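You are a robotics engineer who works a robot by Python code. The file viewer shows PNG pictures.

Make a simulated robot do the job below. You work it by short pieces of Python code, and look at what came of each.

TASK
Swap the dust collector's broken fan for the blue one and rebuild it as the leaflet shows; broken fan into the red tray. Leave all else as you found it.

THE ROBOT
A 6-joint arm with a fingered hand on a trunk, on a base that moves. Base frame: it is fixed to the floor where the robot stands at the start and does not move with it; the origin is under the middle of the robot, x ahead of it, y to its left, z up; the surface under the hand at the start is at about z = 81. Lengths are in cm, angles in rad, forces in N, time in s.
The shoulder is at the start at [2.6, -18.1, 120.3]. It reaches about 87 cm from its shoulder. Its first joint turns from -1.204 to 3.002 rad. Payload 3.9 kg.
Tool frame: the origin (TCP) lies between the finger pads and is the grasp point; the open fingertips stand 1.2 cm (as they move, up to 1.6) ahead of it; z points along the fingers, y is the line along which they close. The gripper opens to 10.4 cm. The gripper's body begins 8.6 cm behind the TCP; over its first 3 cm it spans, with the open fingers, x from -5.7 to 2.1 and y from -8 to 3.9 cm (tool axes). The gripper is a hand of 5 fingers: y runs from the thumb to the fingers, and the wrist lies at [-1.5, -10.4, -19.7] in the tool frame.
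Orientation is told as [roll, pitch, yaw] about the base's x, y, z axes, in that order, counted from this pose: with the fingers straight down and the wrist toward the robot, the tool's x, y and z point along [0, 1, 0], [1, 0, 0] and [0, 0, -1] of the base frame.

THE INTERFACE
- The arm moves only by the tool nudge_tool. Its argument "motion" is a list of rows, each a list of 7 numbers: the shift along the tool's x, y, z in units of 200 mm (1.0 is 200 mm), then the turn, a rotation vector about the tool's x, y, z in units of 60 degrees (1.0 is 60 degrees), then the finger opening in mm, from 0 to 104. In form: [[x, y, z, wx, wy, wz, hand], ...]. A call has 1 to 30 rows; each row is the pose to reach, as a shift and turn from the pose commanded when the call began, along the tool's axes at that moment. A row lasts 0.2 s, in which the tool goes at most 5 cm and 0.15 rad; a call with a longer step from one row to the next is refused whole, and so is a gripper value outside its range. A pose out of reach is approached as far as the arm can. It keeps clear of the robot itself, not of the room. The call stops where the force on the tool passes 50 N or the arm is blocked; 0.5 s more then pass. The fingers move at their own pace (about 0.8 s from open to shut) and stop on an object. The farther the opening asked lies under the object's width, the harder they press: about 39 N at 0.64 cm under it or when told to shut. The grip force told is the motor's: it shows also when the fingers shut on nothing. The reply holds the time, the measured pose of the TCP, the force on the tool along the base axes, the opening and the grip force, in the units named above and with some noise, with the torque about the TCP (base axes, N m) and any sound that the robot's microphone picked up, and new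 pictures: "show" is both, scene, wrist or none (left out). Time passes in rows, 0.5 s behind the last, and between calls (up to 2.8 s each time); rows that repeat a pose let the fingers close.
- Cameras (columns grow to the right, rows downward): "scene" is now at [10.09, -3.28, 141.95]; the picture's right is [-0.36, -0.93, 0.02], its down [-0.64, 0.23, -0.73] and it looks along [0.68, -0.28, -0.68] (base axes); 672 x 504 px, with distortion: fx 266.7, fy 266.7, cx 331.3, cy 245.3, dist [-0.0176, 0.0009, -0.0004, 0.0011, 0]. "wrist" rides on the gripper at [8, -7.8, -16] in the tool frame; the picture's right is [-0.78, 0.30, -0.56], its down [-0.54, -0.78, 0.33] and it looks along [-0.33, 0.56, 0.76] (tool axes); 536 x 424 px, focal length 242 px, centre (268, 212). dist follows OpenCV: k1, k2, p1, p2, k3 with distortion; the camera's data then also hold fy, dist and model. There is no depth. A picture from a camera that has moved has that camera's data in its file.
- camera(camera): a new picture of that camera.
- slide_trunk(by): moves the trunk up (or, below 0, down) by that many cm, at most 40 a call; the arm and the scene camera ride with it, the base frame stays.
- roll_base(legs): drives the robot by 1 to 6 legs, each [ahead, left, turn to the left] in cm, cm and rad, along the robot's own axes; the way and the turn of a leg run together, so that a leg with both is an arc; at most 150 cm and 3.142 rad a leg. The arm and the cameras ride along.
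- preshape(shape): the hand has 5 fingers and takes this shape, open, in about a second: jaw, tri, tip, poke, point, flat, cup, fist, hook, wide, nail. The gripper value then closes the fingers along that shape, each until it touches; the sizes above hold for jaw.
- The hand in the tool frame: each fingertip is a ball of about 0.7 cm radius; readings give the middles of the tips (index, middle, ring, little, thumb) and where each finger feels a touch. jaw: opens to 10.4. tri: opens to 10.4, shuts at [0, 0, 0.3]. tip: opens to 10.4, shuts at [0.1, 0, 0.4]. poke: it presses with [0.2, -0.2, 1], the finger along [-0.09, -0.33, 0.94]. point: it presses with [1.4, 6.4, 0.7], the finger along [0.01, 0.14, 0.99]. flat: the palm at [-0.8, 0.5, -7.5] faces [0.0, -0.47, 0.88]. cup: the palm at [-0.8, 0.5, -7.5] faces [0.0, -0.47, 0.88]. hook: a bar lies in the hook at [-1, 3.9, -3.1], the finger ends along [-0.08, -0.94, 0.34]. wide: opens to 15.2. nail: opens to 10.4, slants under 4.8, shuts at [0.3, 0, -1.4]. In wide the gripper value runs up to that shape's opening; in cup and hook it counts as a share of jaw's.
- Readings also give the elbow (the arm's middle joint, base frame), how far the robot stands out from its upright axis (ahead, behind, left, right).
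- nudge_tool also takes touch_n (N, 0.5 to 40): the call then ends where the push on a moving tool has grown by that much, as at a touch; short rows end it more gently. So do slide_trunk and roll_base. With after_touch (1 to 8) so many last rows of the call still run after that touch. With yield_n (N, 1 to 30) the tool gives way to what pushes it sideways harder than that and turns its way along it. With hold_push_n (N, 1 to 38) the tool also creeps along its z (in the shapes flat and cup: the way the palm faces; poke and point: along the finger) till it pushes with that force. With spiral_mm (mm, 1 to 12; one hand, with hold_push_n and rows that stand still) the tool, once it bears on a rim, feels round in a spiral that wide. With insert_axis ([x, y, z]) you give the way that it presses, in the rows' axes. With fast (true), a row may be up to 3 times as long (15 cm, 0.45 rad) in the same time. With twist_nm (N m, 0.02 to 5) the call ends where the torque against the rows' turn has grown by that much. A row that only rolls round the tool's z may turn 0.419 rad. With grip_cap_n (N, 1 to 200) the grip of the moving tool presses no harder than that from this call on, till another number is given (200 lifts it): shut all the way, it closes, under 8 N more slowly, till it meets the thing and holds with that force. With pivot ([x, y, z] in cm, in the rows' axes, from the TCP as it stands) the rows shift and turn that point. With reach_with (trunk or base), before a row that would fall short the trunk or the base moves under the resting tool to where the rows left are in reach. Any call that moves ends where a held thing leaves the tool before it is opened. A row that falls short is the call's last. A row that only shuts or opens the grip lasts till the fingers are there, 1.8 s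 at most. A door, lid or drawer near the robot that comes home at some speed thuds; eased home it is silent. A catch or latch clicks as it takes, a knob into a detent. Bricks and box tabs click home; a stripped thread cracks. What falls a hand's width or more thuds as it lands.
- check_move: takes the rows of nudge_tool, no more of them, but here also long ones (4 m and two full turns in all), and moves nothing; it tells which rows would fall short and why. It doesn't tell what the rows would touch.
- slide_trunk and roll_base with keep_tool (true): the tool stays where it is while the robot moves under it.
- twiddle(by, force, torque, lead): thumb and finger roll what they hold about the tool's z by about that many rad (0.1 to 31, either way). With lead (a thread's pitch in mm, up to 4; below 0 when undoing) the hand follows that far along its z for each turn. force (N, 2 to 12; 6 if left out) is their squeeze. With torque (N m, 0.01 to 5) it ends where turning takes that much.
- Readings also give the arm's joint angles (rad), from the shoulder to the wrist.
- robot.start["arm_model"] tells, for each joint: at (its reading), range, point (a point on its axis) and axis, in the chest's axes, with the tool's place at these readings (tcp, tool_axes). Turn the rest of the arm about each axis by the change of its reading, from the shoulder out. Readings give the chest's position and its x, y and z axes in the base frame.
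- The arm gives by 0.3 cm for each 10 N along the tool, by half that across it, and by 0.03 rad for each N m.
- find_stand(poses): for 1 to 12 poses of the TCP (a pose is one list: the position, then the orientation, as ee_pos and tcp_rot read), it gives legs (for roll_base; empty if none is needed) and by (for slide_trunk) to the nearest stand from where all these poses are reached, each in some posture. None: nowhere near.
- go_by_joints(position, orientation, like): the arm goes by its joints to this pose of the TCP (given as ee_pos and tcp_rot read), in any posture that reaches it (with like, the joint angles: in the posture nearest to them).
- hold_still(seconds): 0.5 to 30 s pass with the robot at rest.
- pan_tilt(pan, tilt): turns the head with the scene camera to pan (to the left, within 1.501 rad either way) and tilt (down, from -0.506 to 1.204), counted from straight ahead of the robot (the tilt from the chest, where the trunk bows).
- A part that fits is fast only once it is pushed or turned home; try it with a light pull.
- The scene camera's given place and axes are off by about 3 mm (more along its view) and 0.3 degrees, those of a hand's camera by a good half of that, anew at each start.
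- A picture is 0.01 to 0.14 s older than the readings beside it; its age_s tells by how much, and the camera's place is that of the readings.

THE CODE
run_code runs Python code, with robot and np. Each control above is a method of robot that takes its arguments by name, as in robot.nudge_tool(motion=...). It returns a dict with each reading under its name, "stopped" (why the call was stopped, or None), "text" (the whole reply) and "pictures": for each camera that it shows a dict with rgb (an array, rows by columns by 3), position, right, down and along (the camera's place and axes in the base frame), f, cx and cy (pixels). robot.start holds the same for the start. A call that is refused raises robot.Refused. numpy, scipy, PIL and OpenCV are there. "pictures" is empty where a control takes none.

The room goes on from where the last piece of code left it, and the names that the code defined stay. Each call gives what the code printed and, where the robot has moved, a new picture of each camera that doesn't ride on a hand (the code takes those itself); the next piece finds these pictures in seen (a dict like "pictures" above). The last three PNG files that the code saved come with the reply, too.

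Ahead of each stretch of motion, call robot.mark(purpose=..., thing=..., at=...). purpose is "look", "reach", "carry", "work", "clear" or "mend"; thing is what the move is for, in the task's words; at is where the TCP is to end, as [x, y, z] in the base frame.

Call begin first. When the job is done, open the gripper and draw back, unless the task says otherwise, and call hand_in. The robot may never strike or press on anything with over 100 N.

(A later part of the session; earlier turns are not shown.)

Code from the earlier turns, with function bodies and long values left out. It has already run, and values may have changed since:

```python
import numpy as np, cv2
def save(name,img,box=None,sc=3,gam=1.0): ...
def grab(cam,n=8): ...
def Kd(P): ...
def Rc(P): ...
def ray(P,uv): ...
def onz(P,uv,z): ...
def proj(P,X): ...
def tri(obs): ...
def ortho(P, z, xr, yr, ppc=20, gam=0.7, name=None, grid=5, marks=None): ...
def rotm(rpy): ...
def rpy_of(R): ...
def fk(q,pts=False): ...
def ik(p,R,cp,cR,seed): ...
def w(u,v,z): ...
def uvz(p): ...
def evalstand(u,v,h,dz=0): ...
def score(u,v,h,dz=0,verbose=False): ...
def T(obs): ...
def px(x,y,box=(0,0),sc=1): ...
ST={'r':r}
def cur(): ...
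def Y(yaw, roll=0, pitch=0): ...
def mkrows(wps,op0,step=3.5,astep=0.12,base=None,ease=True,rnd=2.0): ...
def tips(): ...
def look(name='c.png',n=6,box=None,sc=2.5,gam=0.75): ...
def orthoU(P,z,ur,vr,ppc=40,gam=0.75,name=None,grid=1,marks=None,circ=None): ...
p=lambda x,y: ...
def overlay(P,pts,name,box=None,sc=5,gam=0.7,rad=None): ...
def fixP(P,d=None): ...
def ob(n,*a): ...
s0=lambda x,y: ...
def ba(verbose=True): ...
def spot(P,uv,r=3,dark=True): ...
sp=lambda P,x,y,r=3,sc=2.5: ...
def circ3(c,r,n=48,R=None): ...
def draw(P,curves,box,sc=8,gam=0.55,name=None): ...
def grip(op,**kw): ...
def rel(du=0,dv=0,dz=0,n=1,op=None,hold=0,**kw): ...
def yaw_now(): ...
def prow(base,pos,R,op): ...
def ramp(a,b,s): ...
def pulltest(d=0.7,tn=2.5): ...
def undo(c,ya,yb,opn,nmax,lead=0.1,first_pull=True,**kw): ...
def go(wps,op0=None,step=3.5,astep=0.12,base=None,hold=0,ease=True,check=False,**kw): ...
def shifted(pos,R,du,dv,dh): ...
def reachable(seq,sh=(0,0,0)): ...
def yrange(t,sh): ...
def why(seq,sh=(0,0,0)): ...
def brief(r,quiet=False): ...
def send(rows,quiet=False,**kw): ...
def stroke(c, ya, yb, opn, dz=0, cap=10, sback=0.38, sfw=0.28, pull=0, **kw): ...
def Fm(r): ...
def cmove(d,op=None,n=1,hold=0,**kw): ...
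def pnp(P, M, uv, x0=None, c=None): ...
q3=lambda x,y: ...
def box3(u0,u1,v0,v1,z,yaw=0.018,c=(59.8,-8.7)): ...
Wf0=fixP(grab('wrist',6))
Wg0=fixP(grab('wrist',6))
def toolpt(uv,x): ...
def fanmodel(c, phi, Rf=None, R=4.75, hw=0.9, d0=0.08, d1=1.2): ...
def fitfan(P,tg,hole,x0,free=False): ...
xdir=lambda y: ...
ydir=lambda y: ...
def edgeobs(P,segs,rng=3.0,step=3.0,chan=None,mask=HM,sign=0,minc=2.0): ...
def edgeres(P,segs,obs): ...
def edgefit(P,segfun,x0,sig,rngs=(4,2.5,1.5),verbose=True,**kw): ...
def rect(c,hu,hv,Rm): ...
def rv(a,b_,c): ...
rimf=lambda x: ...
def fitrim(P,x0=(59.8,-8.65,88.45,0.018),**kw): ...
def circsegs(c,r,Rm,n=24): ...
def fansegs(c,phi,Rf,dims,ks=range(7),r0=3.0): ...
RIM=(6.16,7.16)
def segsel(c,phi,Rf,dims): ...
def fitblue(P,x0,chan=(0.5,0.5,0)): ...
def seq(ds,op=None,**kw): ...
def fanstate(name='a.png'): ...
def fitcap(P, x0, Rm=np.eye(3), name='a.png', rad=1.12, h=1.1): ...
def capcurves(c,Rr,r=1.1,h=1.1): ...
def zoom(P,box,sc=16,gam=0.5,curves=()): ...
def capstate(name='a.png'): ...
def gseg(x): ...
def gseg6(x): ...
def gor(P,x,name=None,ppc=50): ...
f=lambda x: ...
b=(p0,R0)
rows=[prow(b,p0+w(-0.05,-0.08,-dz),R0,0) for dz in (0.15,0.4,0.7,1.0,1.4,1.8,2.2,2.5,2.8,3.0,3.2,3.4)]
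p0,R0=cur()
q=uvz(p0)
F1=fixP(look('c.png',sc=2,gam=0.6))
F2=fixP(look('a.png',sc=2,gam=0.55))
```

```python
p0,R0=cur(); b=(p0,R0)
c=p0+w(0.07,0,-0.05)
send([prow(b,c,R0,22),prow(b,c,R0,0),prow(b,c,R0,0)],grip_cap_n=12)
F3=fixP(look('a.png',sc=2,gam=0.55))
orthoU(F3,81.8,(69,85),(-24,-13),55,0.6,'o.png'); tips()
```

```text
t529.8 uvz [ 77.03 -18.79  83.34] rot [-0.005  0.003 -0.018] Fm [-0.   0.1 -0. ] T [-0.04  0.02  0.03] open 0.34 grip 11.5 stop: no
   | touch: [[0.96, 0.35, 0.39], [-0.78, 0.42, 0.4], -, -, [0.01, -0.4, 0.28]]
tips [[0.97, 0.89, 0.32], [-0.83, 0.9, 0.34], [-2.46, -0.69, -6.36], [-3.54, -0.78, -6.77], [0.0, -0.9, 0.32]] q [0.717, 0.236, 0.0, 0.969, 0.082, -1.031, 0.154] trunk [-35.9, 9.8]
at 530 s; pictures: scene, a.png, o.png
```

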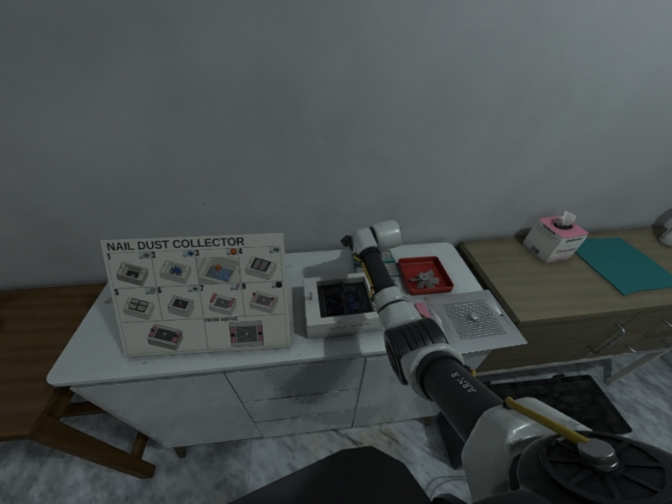

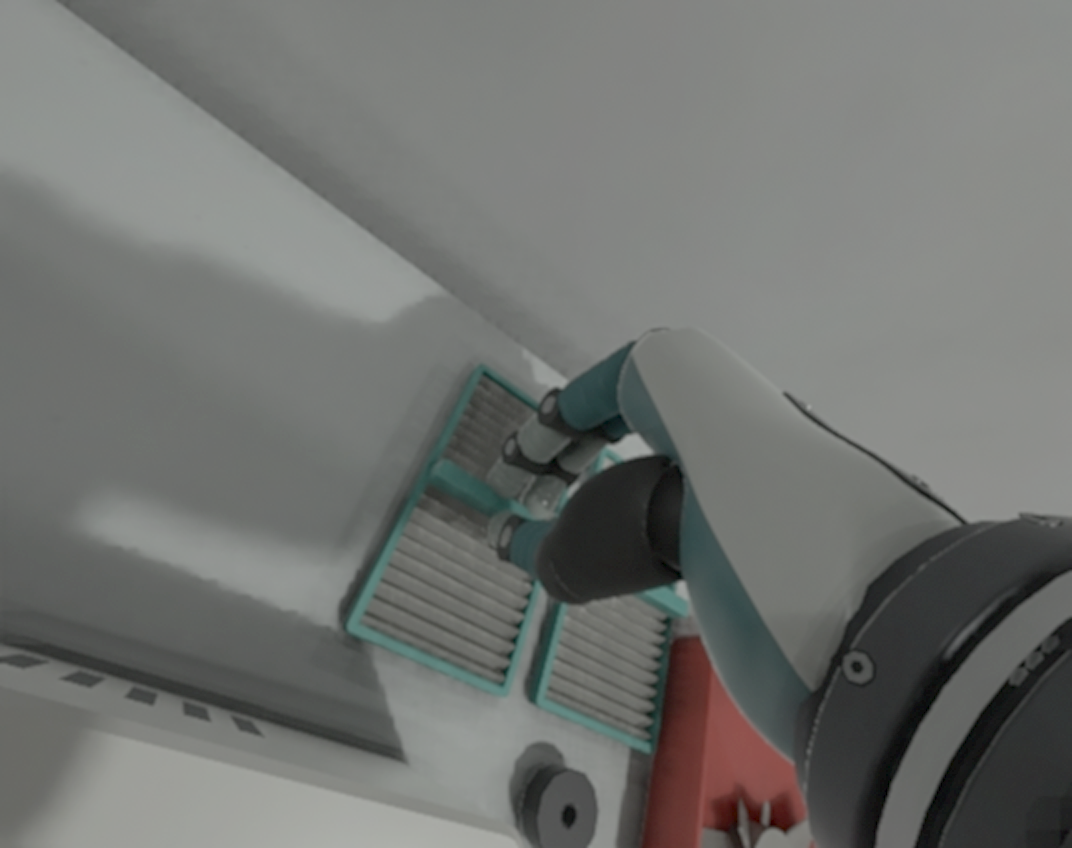

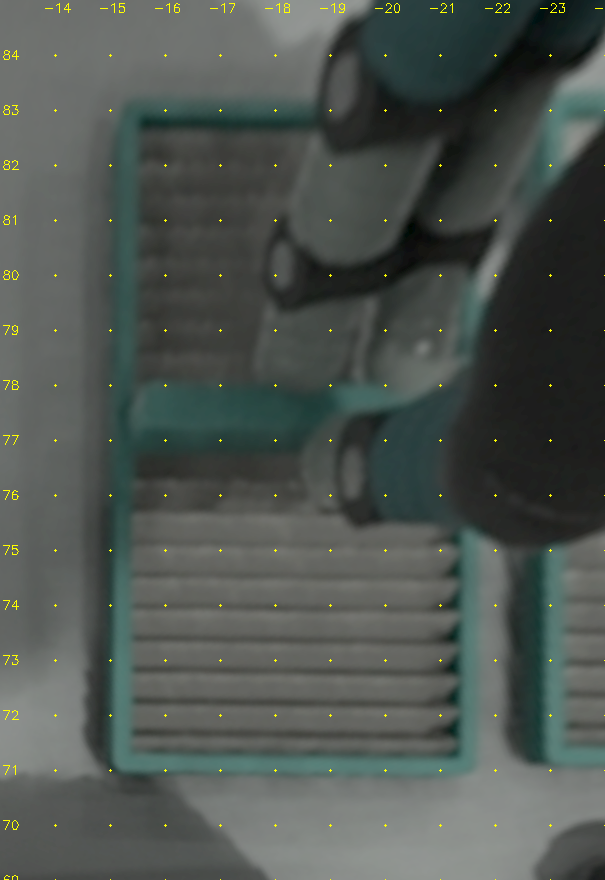

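```python
robot.mark(purpose='carry',thing='left filter',at=list(w(59.85,-5.35,88.2)))
p0,R0=cur(); q=uvz(p0)
go([(w(q[0],q[1],85),R0,0),(w(q[0]-0.3,q[1]+1,90.5),Y(0),0),(w(73,-12.5,93.3),Y(0.01),0),(w(62,-5.8,93.3),Y(0.015),0),(w(59.85,-5.35,92.5),Y(0.015),0),(w(59.85,-5.35,91.0),Y(0.015),0)],step=2.8,hold=1)
F4=fixP(look('a.png',n=10,sc=2,gam=0.55))
q=uvz(cur()[0])
orthoU(F4,q[2]-1.5,(52,68),(-17,1),55,0.6,'o.png')
orthoU(F4,88.05,(52,68),(-17,1),55,0.6,'p.png')
```

```text
t533.1 uvz [59.99 -5.46 90.83] rot [ 0.    -0.004  0.009] F [ 0.2  0.8 -1.3] T [0.   0.02 0.02] open 0.34 grip 12.0 stop: no
   | touch: [[0.92, 0.38, 0.45], [-0.79, 0.37, 0.32], -, -, [-0.07, -0.42, 0.32]]
at 533 s; pictures: scene, a.png, o.png, p.png
```

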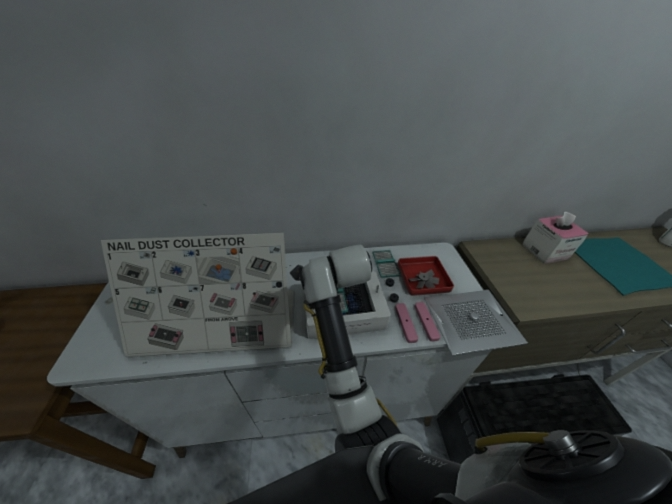

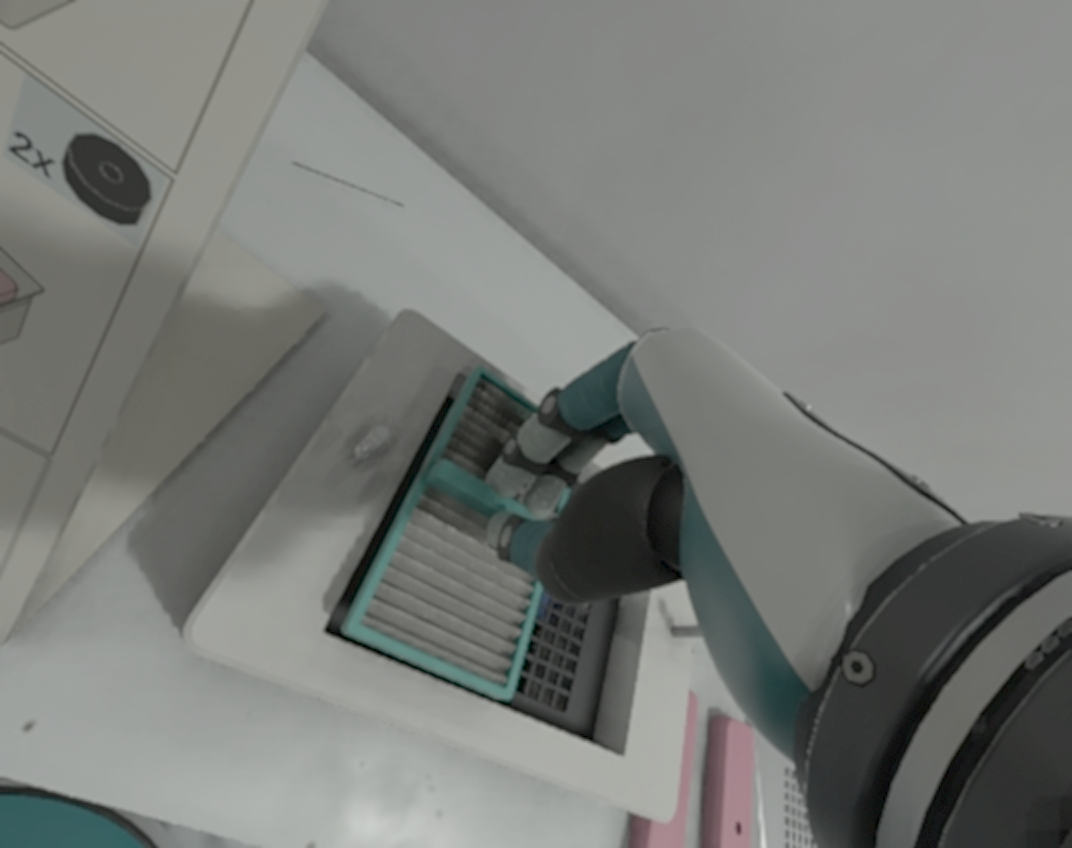

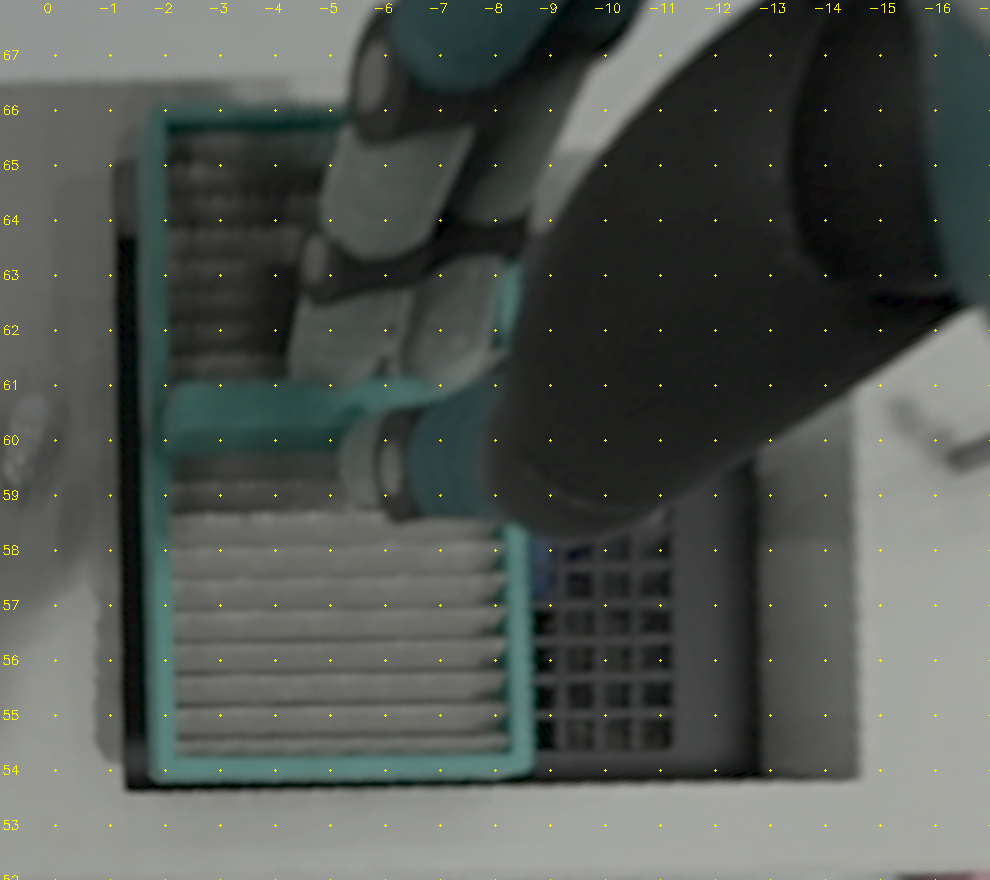

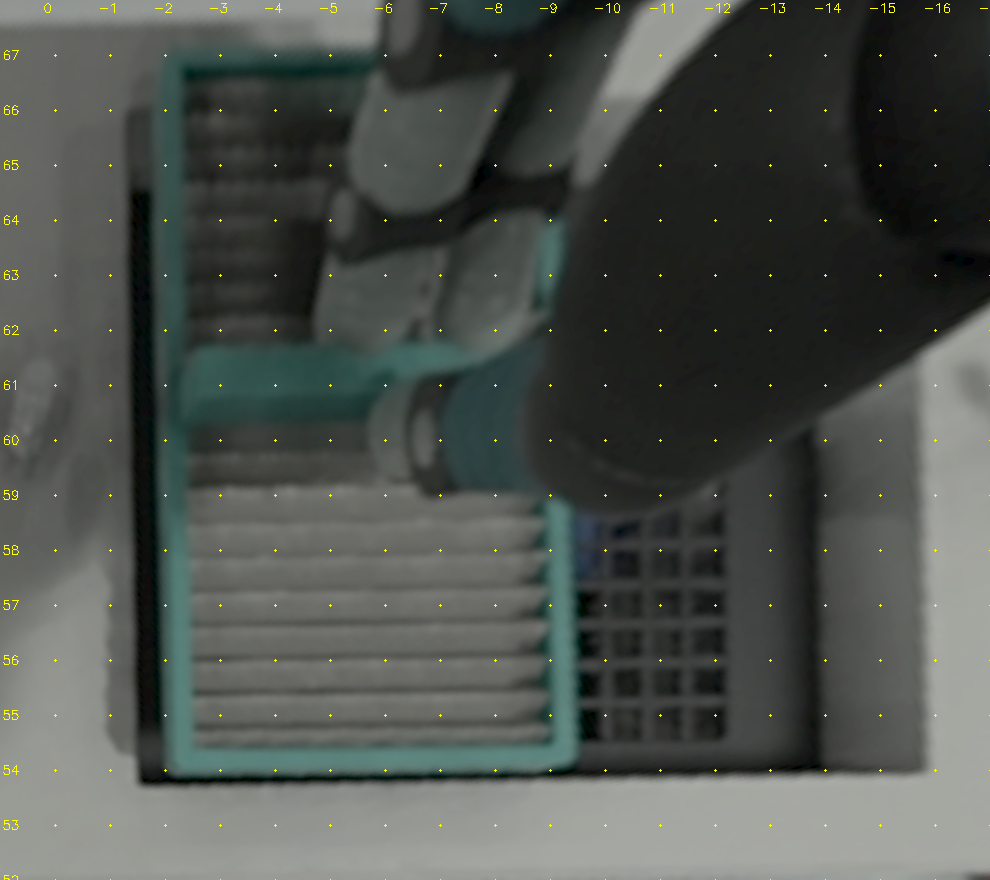

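```python
bF=(155,170,295,365)
save('a.png',F3['rgb'],bF,5,0.55); save('b.png',F4['rgb'],bF,5,0.55)
xr=fitrim(F4,(59.95,-8.63,88.05,0.018)); print(np.round(xr,3))
save('c.png',Wg0['rgb'],bF,5,0.55)
```

```text
n 126 med 0.08 [59.969 -8.507 88.152  0.018]
at 533 s; pictures: a.png, b.png, c.png
```

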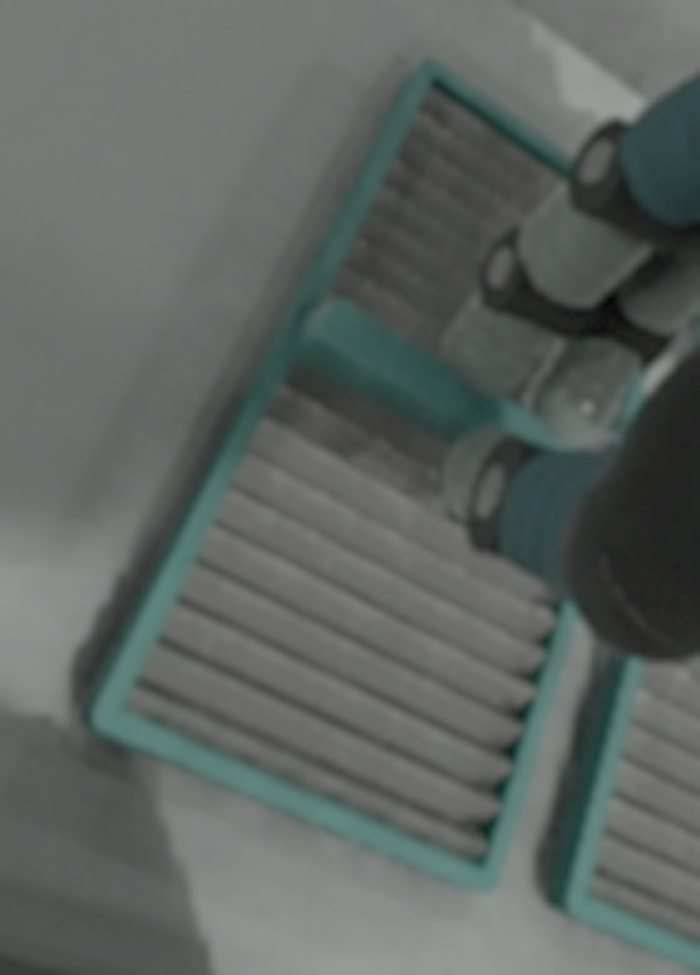

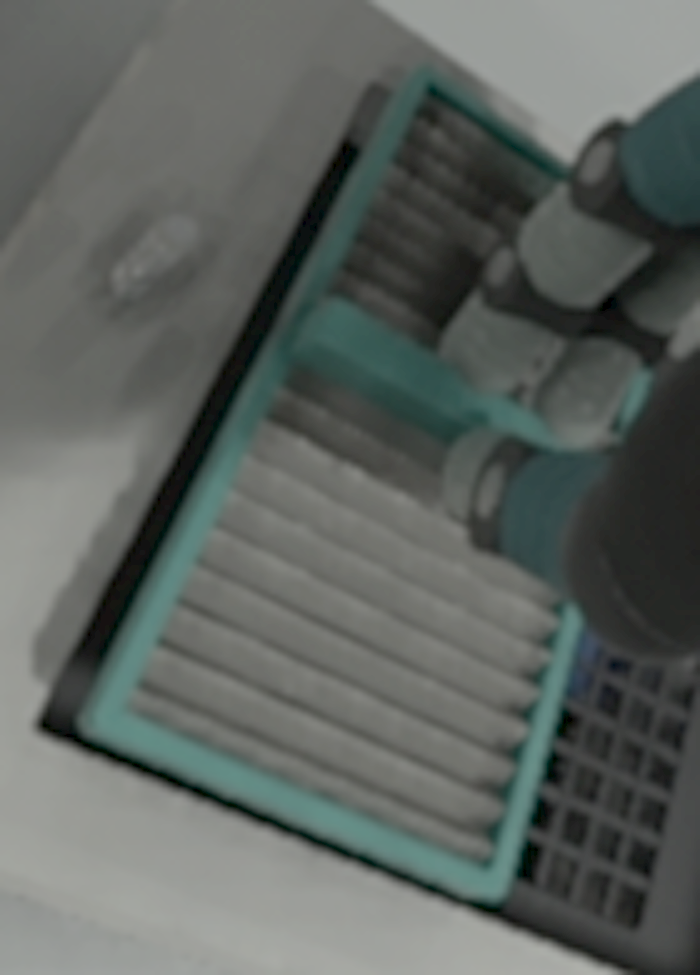

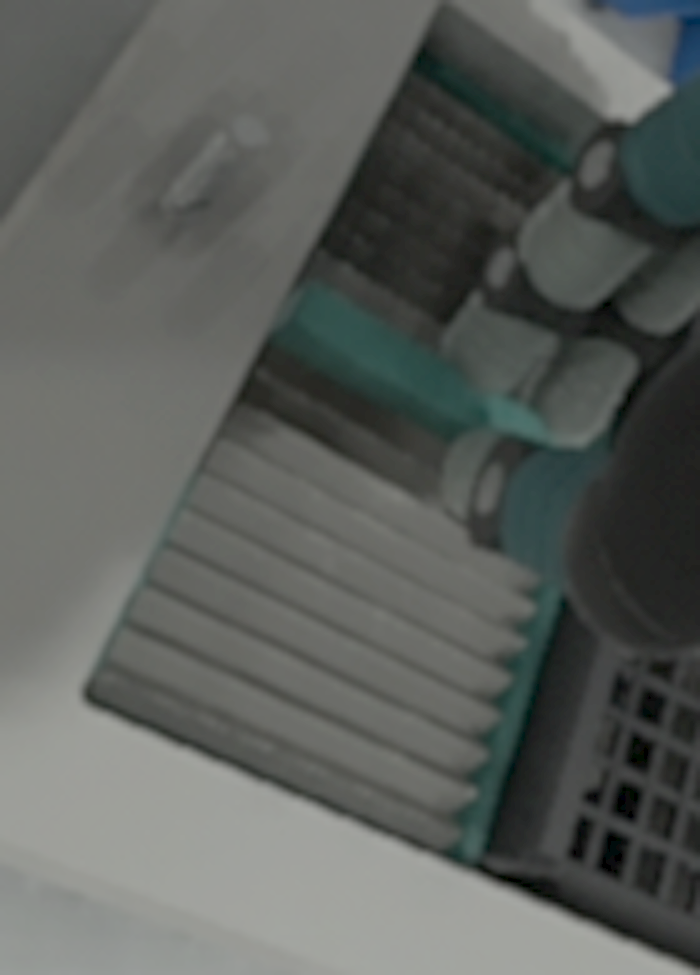

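```python
CH=(-1,1,0)
def fseg(x,d):
    c=w(*x[:3]); Rm=rv(*x[3:6]); hu,hv,t,fw=d
    L=lambda a,b_,z: c+Rm@w(a,b_,z)
    return [(L(hu,hv,0),L(hu,-hv,0)),(L(hu,-hv,0),L(-hu,-hv,0)),(L(-hu,-hv,-t),L(-hu,hv,-t)),(L(-hu,hv,-t),L(hu,hv,-t)),
            (L(-hu+fw,-hv+fw,0),L(-hu+fw,hv-fw,0)),(L(-hu+fw,hv-fw,0),L(-0.6,hv-fw,0)),(L(1.5,hv-fw,0),L(hu-fw,hv-fw,0))]
def ffit(P,x0,d,sig=(0.5,0.5,0.15,0.08,0.08,0.08),rngs=(1.5,1.2,1.0),free=None):
    if free is None: return edgefit(P,lambda x:fseg(x,d),x0,sig,rngs,chan=CH,minc=1.5)
    return edgefit(P,lambda x:fseg(x[:6],x[6:]),np.r_[x0,d],np.r_[sig,free],rngs,chan=CH,minc=1.5)
def fdraw(P,x,d,name,box=bF,extra=[]):
    return draw(P,[np.array(s) for s in fseg(x,d)]+extra,box,5,0.55,name)
for P_,x0 in ((F1,(76.85,-18.2,82.2,0,0,-0.03)),(F2,(76.9,-18.2,82.2,0,0,-0.03)),(F3,(76.9,-18.25,82.2,0,0,-0.015))):
    for z in (81.9,82.2):
        cp=uvz(P_['position']); k=(cp[2]-z)/(cp[2]-82.2); y0=np.array(x0); y0[:2]=cp[:2]+(y0[:2]-cp[:2])*k; y0[2]=z
        y=ffit(P_,y0,(5.9*k,3.15*k,z-81,0.25),(0.5,0.5,0.001,0.001,0.001,0.05),free=(0.2,0.2,0.001,0.05)); print(np.round(y,3))
fdraw(F3,y[:6],y[6:],'a.png')
```

```text
n 152 med 0.1 [ 77.021 -18.339  81.9    -0.     -0.     -0.033   6.087   3.254   0.9     0.247]
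n 151 med 0.1 [ 76.929 -18.267  82.2    -0.      0.     -0.034   5.988   3.188   1.2     0.207]
n 150 med 0.11 [ 77.088 -18.362  81.9    -0.      0.     -0.034   6.059   3.225   0.9     0.216]
n 151 med 0.11 [ 76.991 -18.22   82.2    -0.047   0.     -0.034   5.963   3.108   1.2     0.188]
n 152 med 0.12 [ 77.07  -18.442  81.9    -0.001   0.001  -0.013   6.053   3.245   0.9     0.226]
n 150 med 0.17 [ 76.994 -18.282  82.2    -0.072   0.     -0.013   5.979   3.102   1.2     0.199]
at 533 s; pictures: a.png
```

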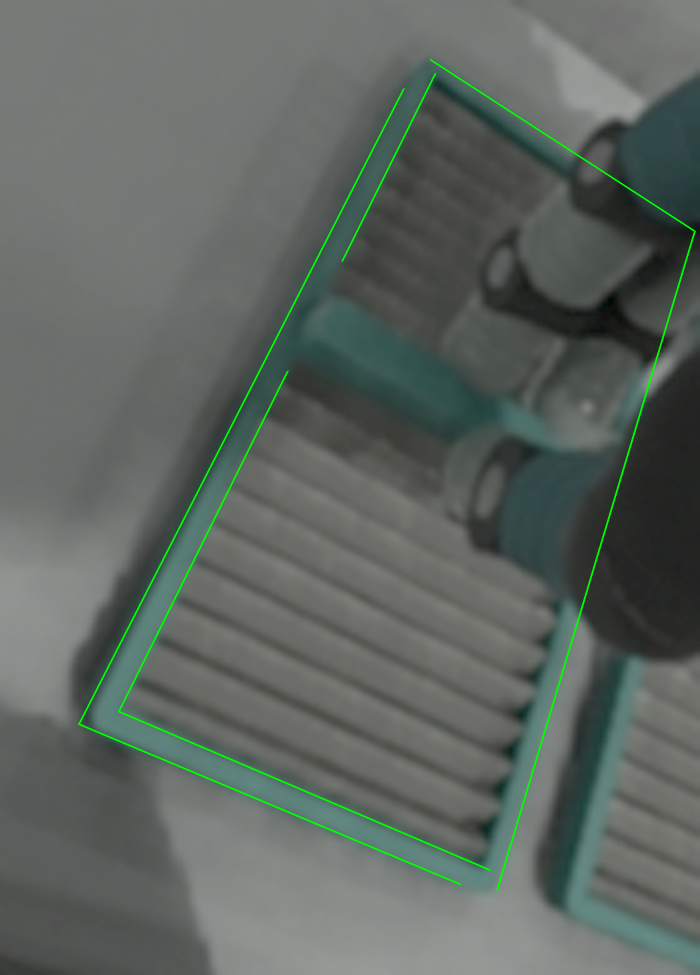

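```python
y=ffit(F3,(77.07,-18.44,81.9,0,0,-0.013),(6.05,3.245,0.8,0.25),(0.5,0.5,0.001,0.0001,0.0001,0.05),free=(0.2,0.2,0.3,0.05)); print(np.round(y,3)); FD=y[6:]
fdraw(F3,y[:6],FD,'a.png')
q=uvz(cur()[0])
x=ffit(F4,(q[0]+0.05,q[1]+0.35,q[2]-1.35,0,0.03,0.012),FD,rngs=(2.5,1.5,1.0)); print(np.round(x,3))
fdraw(F4,x,FD,'b.png')
def bay(xr,side): return np.array(xr[:2])+side*3.755*np.array([-np.sin(xr[3]),np.cos(xr[3])])
print('bay',bay(xr,1), 'bottom centre',uvz(w(*x[:3])+rv(*x[3:6])@w(0,0,-0.8)))
cp=uvz(F4['position']); print(cp)
xr2=edgefit(F4,lambda x: rect(w(x[0],x[1],88.05),*RIM,rv(0,0,x[2])),(59.95,-8.55,0.018),[1,1,0.05]); print(xr2)
```

```text
n 156 med 0.11 [ 77.041 -18.395  81.9     0.      0.     -0.011   6.08    3.283   0.377   0.292]
n 149 med 0.18 [59.946 -4.964 89.759 -0.005  0.041  0.01 ]
bay [59.902 -4.753] bottom centre [59.913 -4.969 88.96 ]
[ 52.074   2.166 106.972]
n 126 med 0.08 [59.978 -8.53   0.018]
at 533 s; pictures: a.png, b.png
```

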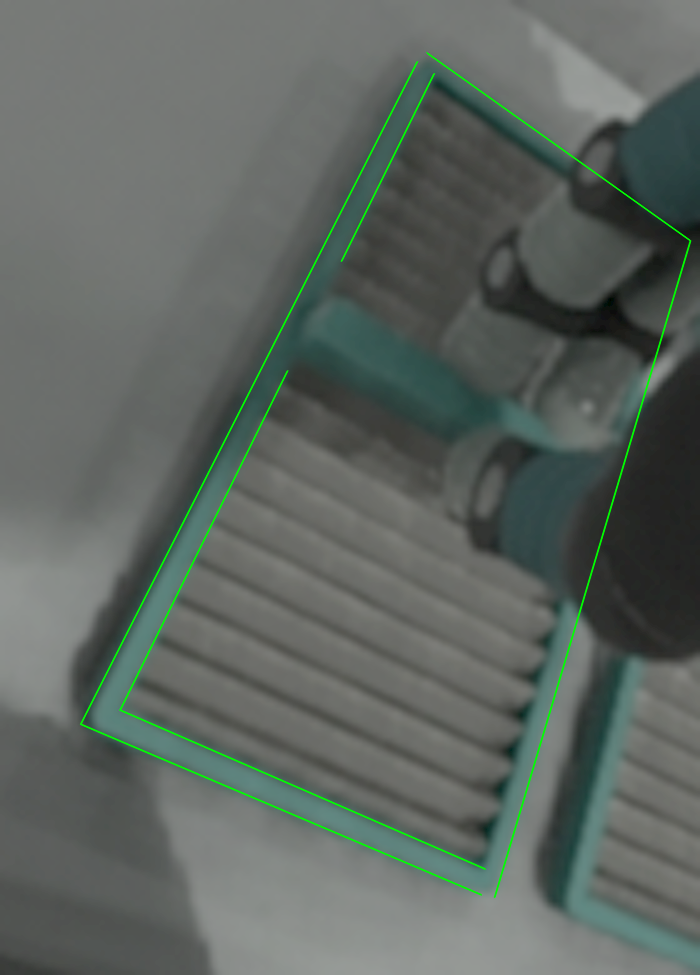

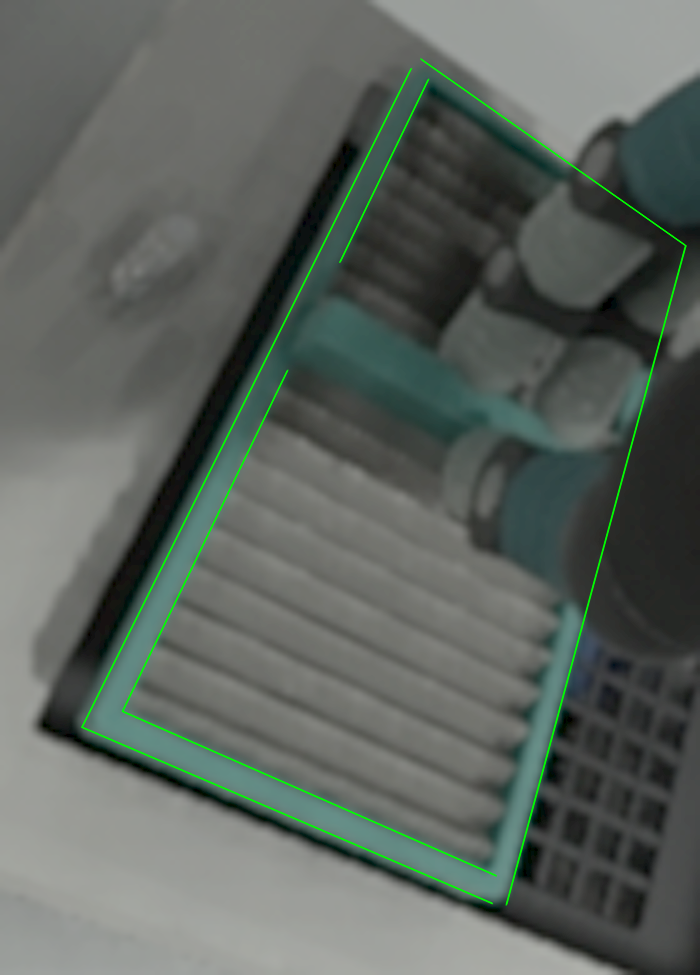

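```python
p0,R0=cur(); b=(p0,R0)
R1=rv(0,-0.03,0.008)@R0
c=p0+w(-0.1,0.26,-0.35)
send([prow(b,p0+w(-0.1,0.26,-0.1),R1,0),prow(b,c,R1,0),prow(b,c,R1,0)],touch_n=3)
F5=fixP(grab('wrist',10)); q=uvz(cur()[0])
xr=fitrim(F5,(59.95,-8.55,88.1,0.018)); print(np.round(xr,3),bay(xr,1))
x=ffit(F5,(q[0],q[1]+0.42,q[2]-1.25,0,0.01,0.018),FD,rngs=(2.5,1.5,1.0)); print(np.round(x,3))
fdraw(F5,x,FD,'b.png',extra=[np.array([s[0] for s in rect(w(*xr[:3]),*RIM,rv(0,0,xr[3]))])])
save('a.png',F5['rgb'],bF,5,0.55)
```

```text
t533.8 uvz [59.84 -5.25 90.8 ] rot [ 0.    -0.017  0.017] F [ 0.5  0.2 -0.7] T [-0.04  0.01  0.  ] open 0.34 grip 12.1 stop: no
   | touch: [[0.84, 0.39, 0.31], [-0.79, 0.44, 0.26], -, -, [0.04, -0.35, 0.33]]
   | out of reach, approached as far as the arm can: row 3 (row 3: the arm would meet the robot's body; short by 0.3 cm and 0.017 rad)
n 124 med 0.09 [59.804 -8.556 88.138  0.019] [59.732 -4.801]
n 151 med 0.17 [59.711 -4.817 89.633  0.002  0.029  0.017]
at 534 s; pictures: scene, b.png, a.png
```

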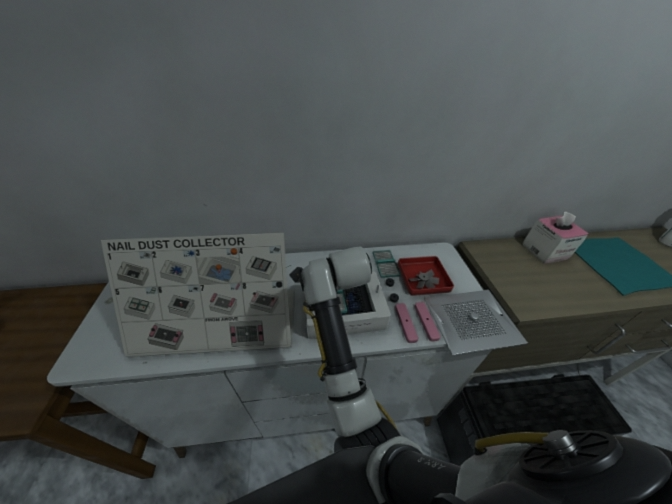

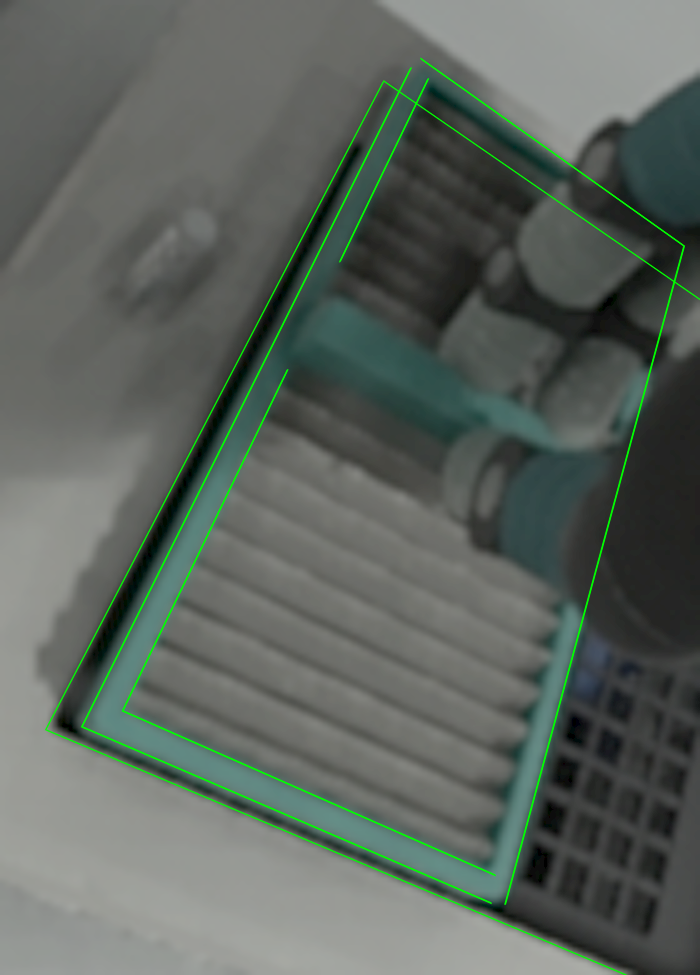

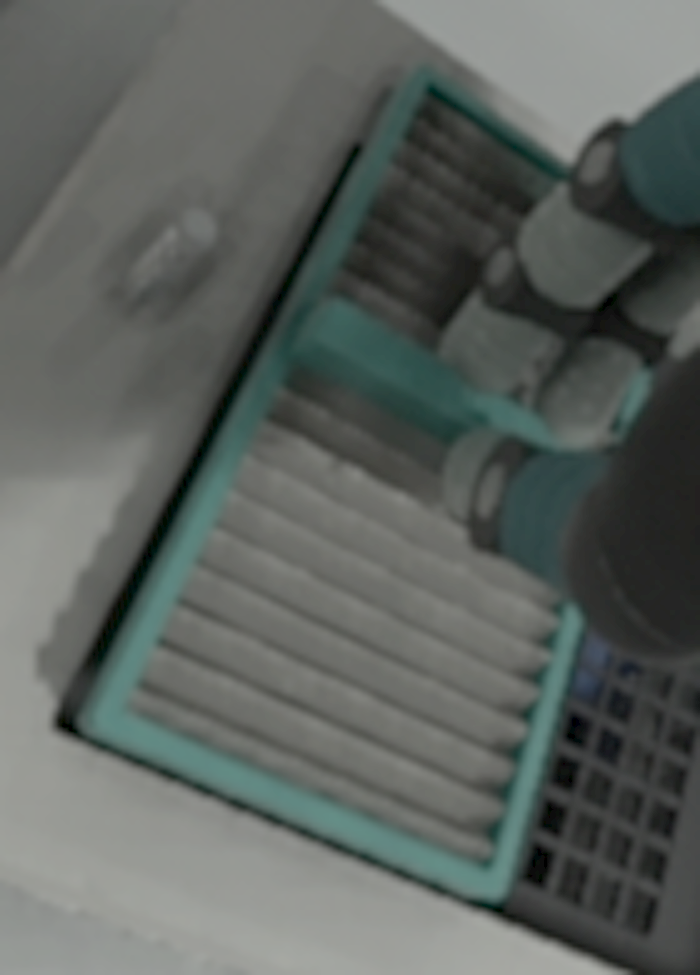

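```python
p0,R0=cur(); b=(p0,R0); tips()
for dv in (0,-0.1,-0.2):
  for pit in (0,0.013):
    rows=[prow(b,p0+w(0,dv,-dz),rv(0,pit,0)@R0,0) for dz in (0.2,0.5,0.9,1.3,1.7,2.1,2.5,2.8)]
    print(dv,pit,robot.check_move(motion=rows)['text'].split('\n')[0][:400])
print(ST['r']['text'])
```

```text
tips [[0.97, 0.89, 0.32], [-0.83, 0.9, 0.34], [-2.52, -0.4, -6.61], [-3.7, -0.6, -7.05], [0.0, -0.9, 0.32]] q [0.326, -0.171, 0.0, 1.88, -0.304, -1.515, 0.14] trunk [-35.9, 9.8]
0 0 would fall short: row 6 (row 6: the arm would meet the robot's body; short by 0.6 cm and 0.0 rad; another posture of the arm reaches the last pose; with reach_with the robot looks for a place from which the rows are in reach)
0 0.013 every row is in reach
-0.1 0 every row is in reach
-0.1 0.013 every row is in reach
-0.2 0 every row is in reach
-0.2 0.013 every row is in reach
t: 533.8
ee_pos: [53.07, -28.14, 90.8]
tcp_rot: [0.0, -0.017, -0.383]
wrist_force: [0.5, 0.0, -0.7]
wrist_torque: [-0.03, 0.02, 0.0]
opening: 0.34
grip_force: 12.1
shape: tri
fingertips: [[0.97, 0.89, 0.32], [-0.83, 0.9, 0.34], [-2.52, -0.4, -6.61], [-3.7, -0.6, -7.05], [0.0, -0.9, 0.32]]
touch: [[0.84, 0.39, 0.31], [-0.79, 0.44, 0.26], -, -, [0.04, -0.35, 0.33]]
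joint angles: [0.326, -0.171, 0.0, 1.88, -0.304, -1.515, 0.14]
elbow: [18.13, -14.25, 95.2]
out of reach, approached as far as the arm can: row 3 (row 3: the arm would meet the robot's body; short by 0.3 cm and 0.017 rad)
joints allow a turn about the tool's z of: [0.0, -1.745]
trunk travel left (down, up): [-35.9, 9.8]
robot x, y, heading: [5.95, -0.28, -0.152]
stands out: [55.7, 32.3, 28.4, 28.4]
chest position: [3.68, 0.24, 125.47]
chest axes: [[0.9883, -0.1501, -0.0278], [0.1502, 0.9886, 0.0017], [0.0273, -0.0058, 0.9996]]
head pan, tilt: [-0.372, 0.695]
at 534 s; pictures: scene
```

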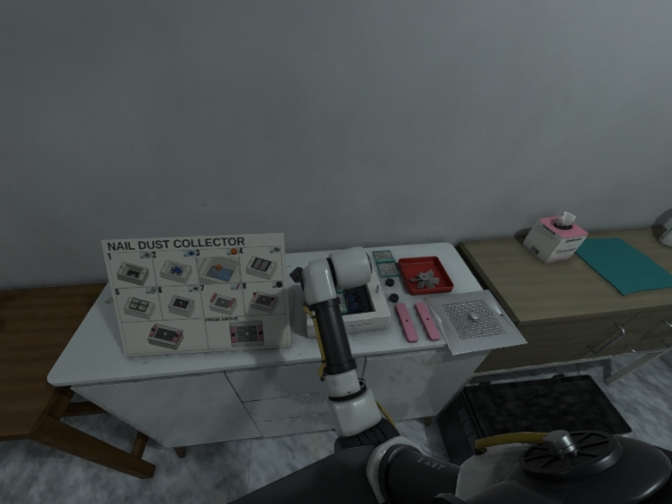

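```python
R1=rv(0,0.013,0)@R0
rows=[prow(b,p0+w(0.02,-0.05,-dz),R1,0) for dz in (0.2,0.5,0.8,1.1,1.4,1.7,2.0,2.3,2.55,2.8,3.0)]
send(rows,touch_n=2.5)
F6=fixP(look('a.png',sc=2,gam=0.55))
q=uvz(cur()[0]); xr=fitrim(F6,(59.85,-8.6,88.1,0.018)); print(np.round(xr,3),bay(xr,1))
```

```text
t536.8 uvz [59.97 -5.27 88.06] rot [ 0.002 -0.008  0.017] F [-0.3  0.1  0.4] T [0.   0.   0.01] open 0.43 grip 11.8 stop: stopped in row 11: the force on the tool changed by as much 
   | touch: [[0.95, 0.47, 0.37], [-0.78, 0.3, 0.37], -, -, [0.13, -0.36, 0.32]]
n 135 med 0.11 [59.85  -8.479 87.988  0.019] [59.777 -4.724]
at 537 s; pictures: scene, a.png
```

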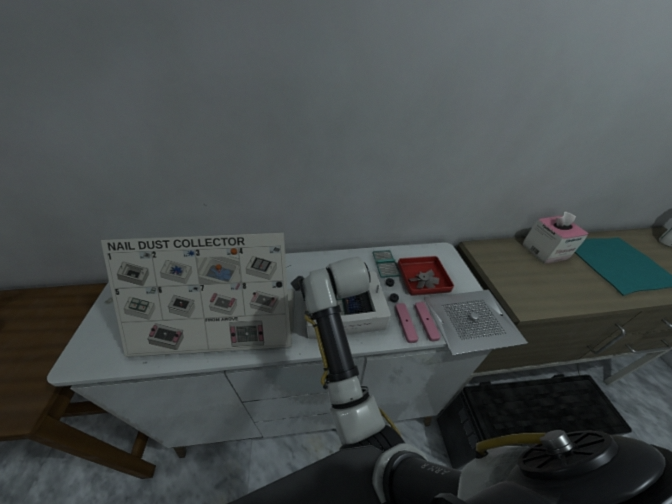

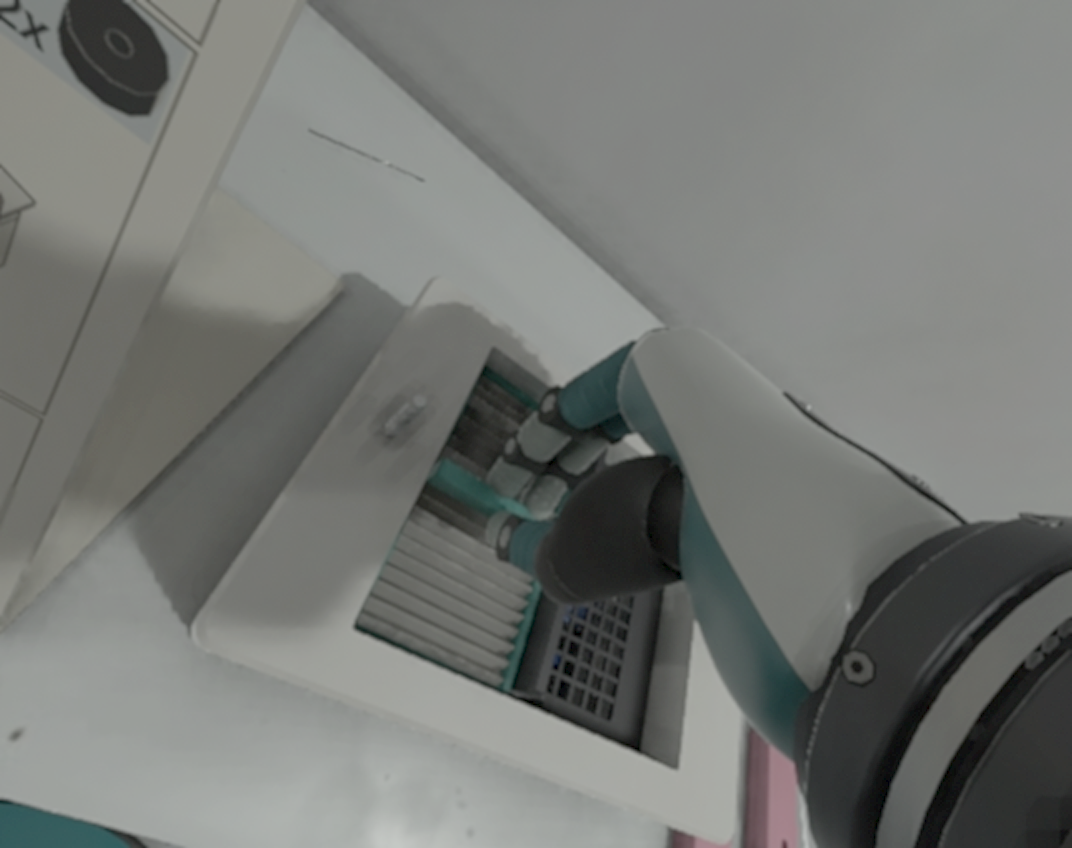

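```python
for P_ in (F1,F2,F3):
    print(np.round(ffit(P_,(77.05,-26.05,81.9,0,0,-0.005),FD,(0.5,0.5,0.001,0.0001,0.0001,0.05),rngs=(2.5,1.5,1.0)),3))
robot.mark(purpose='clear',thing='left filter',at=list(w(60,-5.5,91)))
p0,R0=cur(); q=uvz(p0)
go([(p0,R0,22)],hold=1)
robot.mark(purpose='reach',thing='right filter',at=list(w(77.1,-26.1,83.15)))
go([(w(q[0]+0.05,q[1]-0.2,90.3),Y(0.017),22),(w(64,-8,92.5),Y(0.01),22),(w(72,-16,92.5),Y(0),22),(w(77,-25.6,89),Y(0),22),(w(77.1,-26.1,85.5),Y(-0.005),22)],step=3.2)
F7=fixP(look('a.png',sc=2,gam=0.55))
x=ffit(F7,(77.05,-26.05,81.9,0,0,-0.005),FD,(0.5,0.5,0.001,0.0001,0.0001,0.05),rngs=(3,1.5,1.0)); print(np.round(x,3))
orthoU(F7,81.9,(69,85),(-32,-20),55,0.6,'o.png')
```

```text
n 79 med 0.12 [ 77.049 -26.156  81.9    -0.      0.     -0.003]
n 65 med 0.09 [ 77.134 -26.166  81.9    -0.      0.     -0.006]
n 66 med 0.09 [ 77.184 -26.211  81.9    -0.      0.     -0.005]
t538.5 uvz [59.76 -5.22 87.91] rot [ 0.002 -0.008  0.017] Fm [-0.3 -0.3  0. ] T [0.   0.   0.03] open 2.19 grip 0.0 stop: no
t541.8 uvz [ 77.33 -26.26  85.58] rot [-0.002  0.002 -0.005] F [-0.4  0.8 -0.1] T [-0.01 -0.   -0.03] open 2.19 grip 0.1 stop: no
n 150 med 0.1 [ 76.965 -26.17   81.9     0.     -0.     -0.004]
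at 542 s; pictures: scene, a.png, o.png
```

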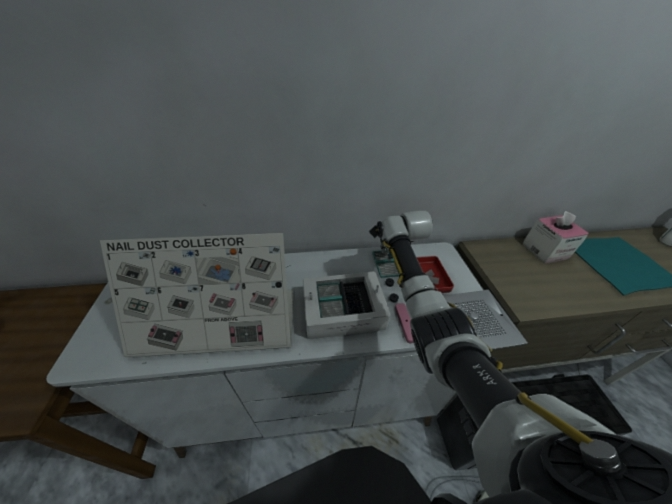

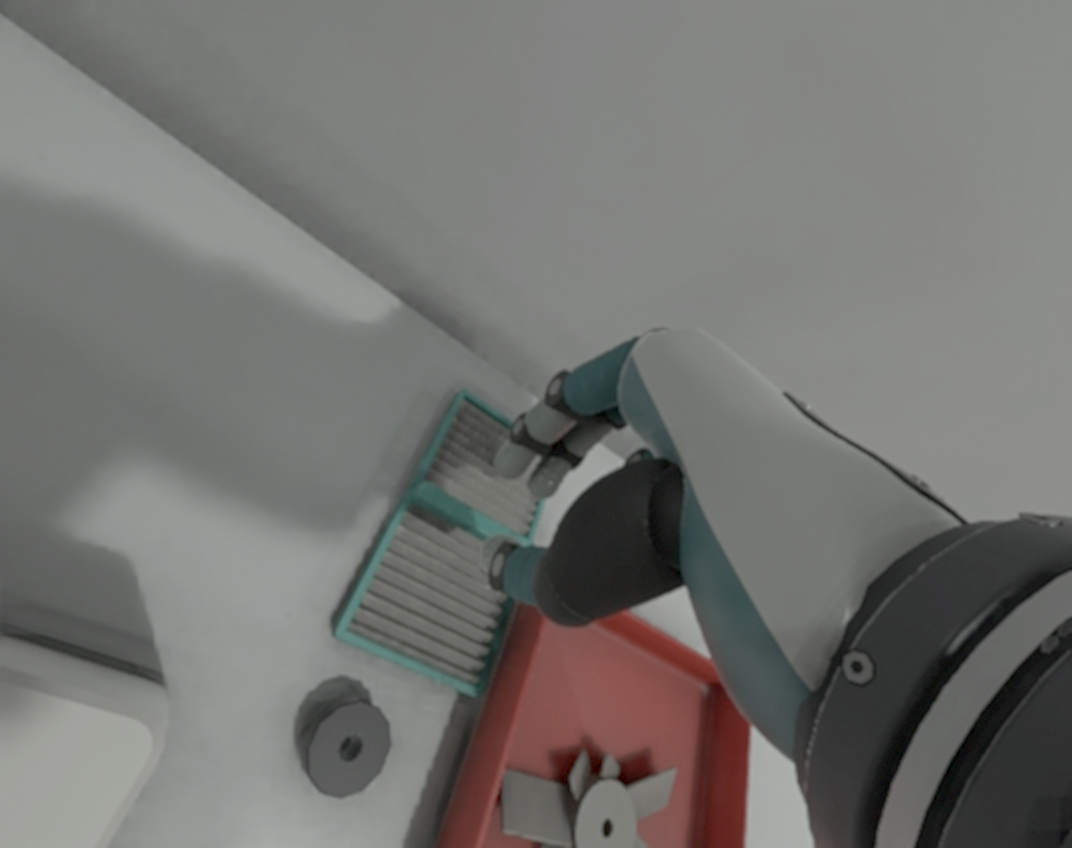

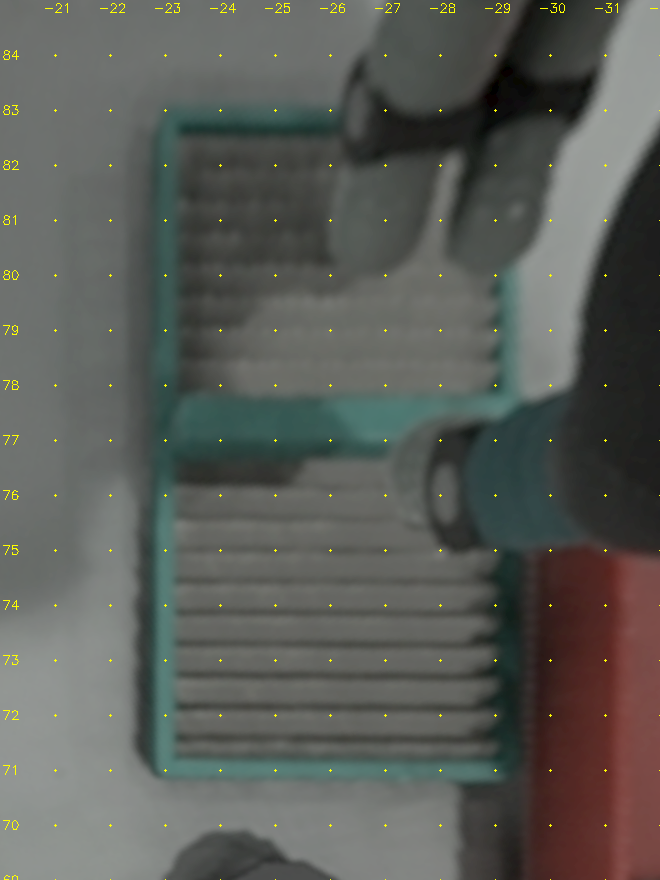

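```python
go([(w(77.0,-26.12,84.4),Y(-0.005),22),(w(77.0,-26.12,83.1),Y(-0.005),22)],step=1.0,touch_n=4)
p0,R0=cur(); b=(p0,R0)
send([prow(b,p0,R0,0),prow(b,p0,R0,0)],grip_cap_n=12)
F8=fixP(look('a.png',sc=2,gam=0.55))
x=ffit(F8,(77.0,-26.15,81.9,0,0,-0.005),FD,(0.5,0.5,0.001,0.0001,0.0001,0.05),rngs=(3,1.5,1.0)); print(np.round(x,3))
```

```text
t543.4 uvz [ 76.77 -26.17  83.22] rot [-0.002  0.002 -0.005] F [-0.  -0.8  0.2] T [-0.    0.01  0.01] open 2.19 grip 0.0 stop: no
t545.2 uvz [ 76.77 -26.18  83.23] rot [-0.002  0.002 -0.005] Fm [-0.  -0.1  0. ] T [-0.01 -0.05  0.02] open 0.48 grip 12.6 stop: no
   | touch: [[0.98, 0.41, 0.46], [-0.92, 0.42, 0.44], -, -, [0.07, -0.31, 0.23]]
n 115 med 0.18 [ 77.139 -26.224  81.9     0.      0.     -0.019]
at 545 s; pictures: scene, a.png
```

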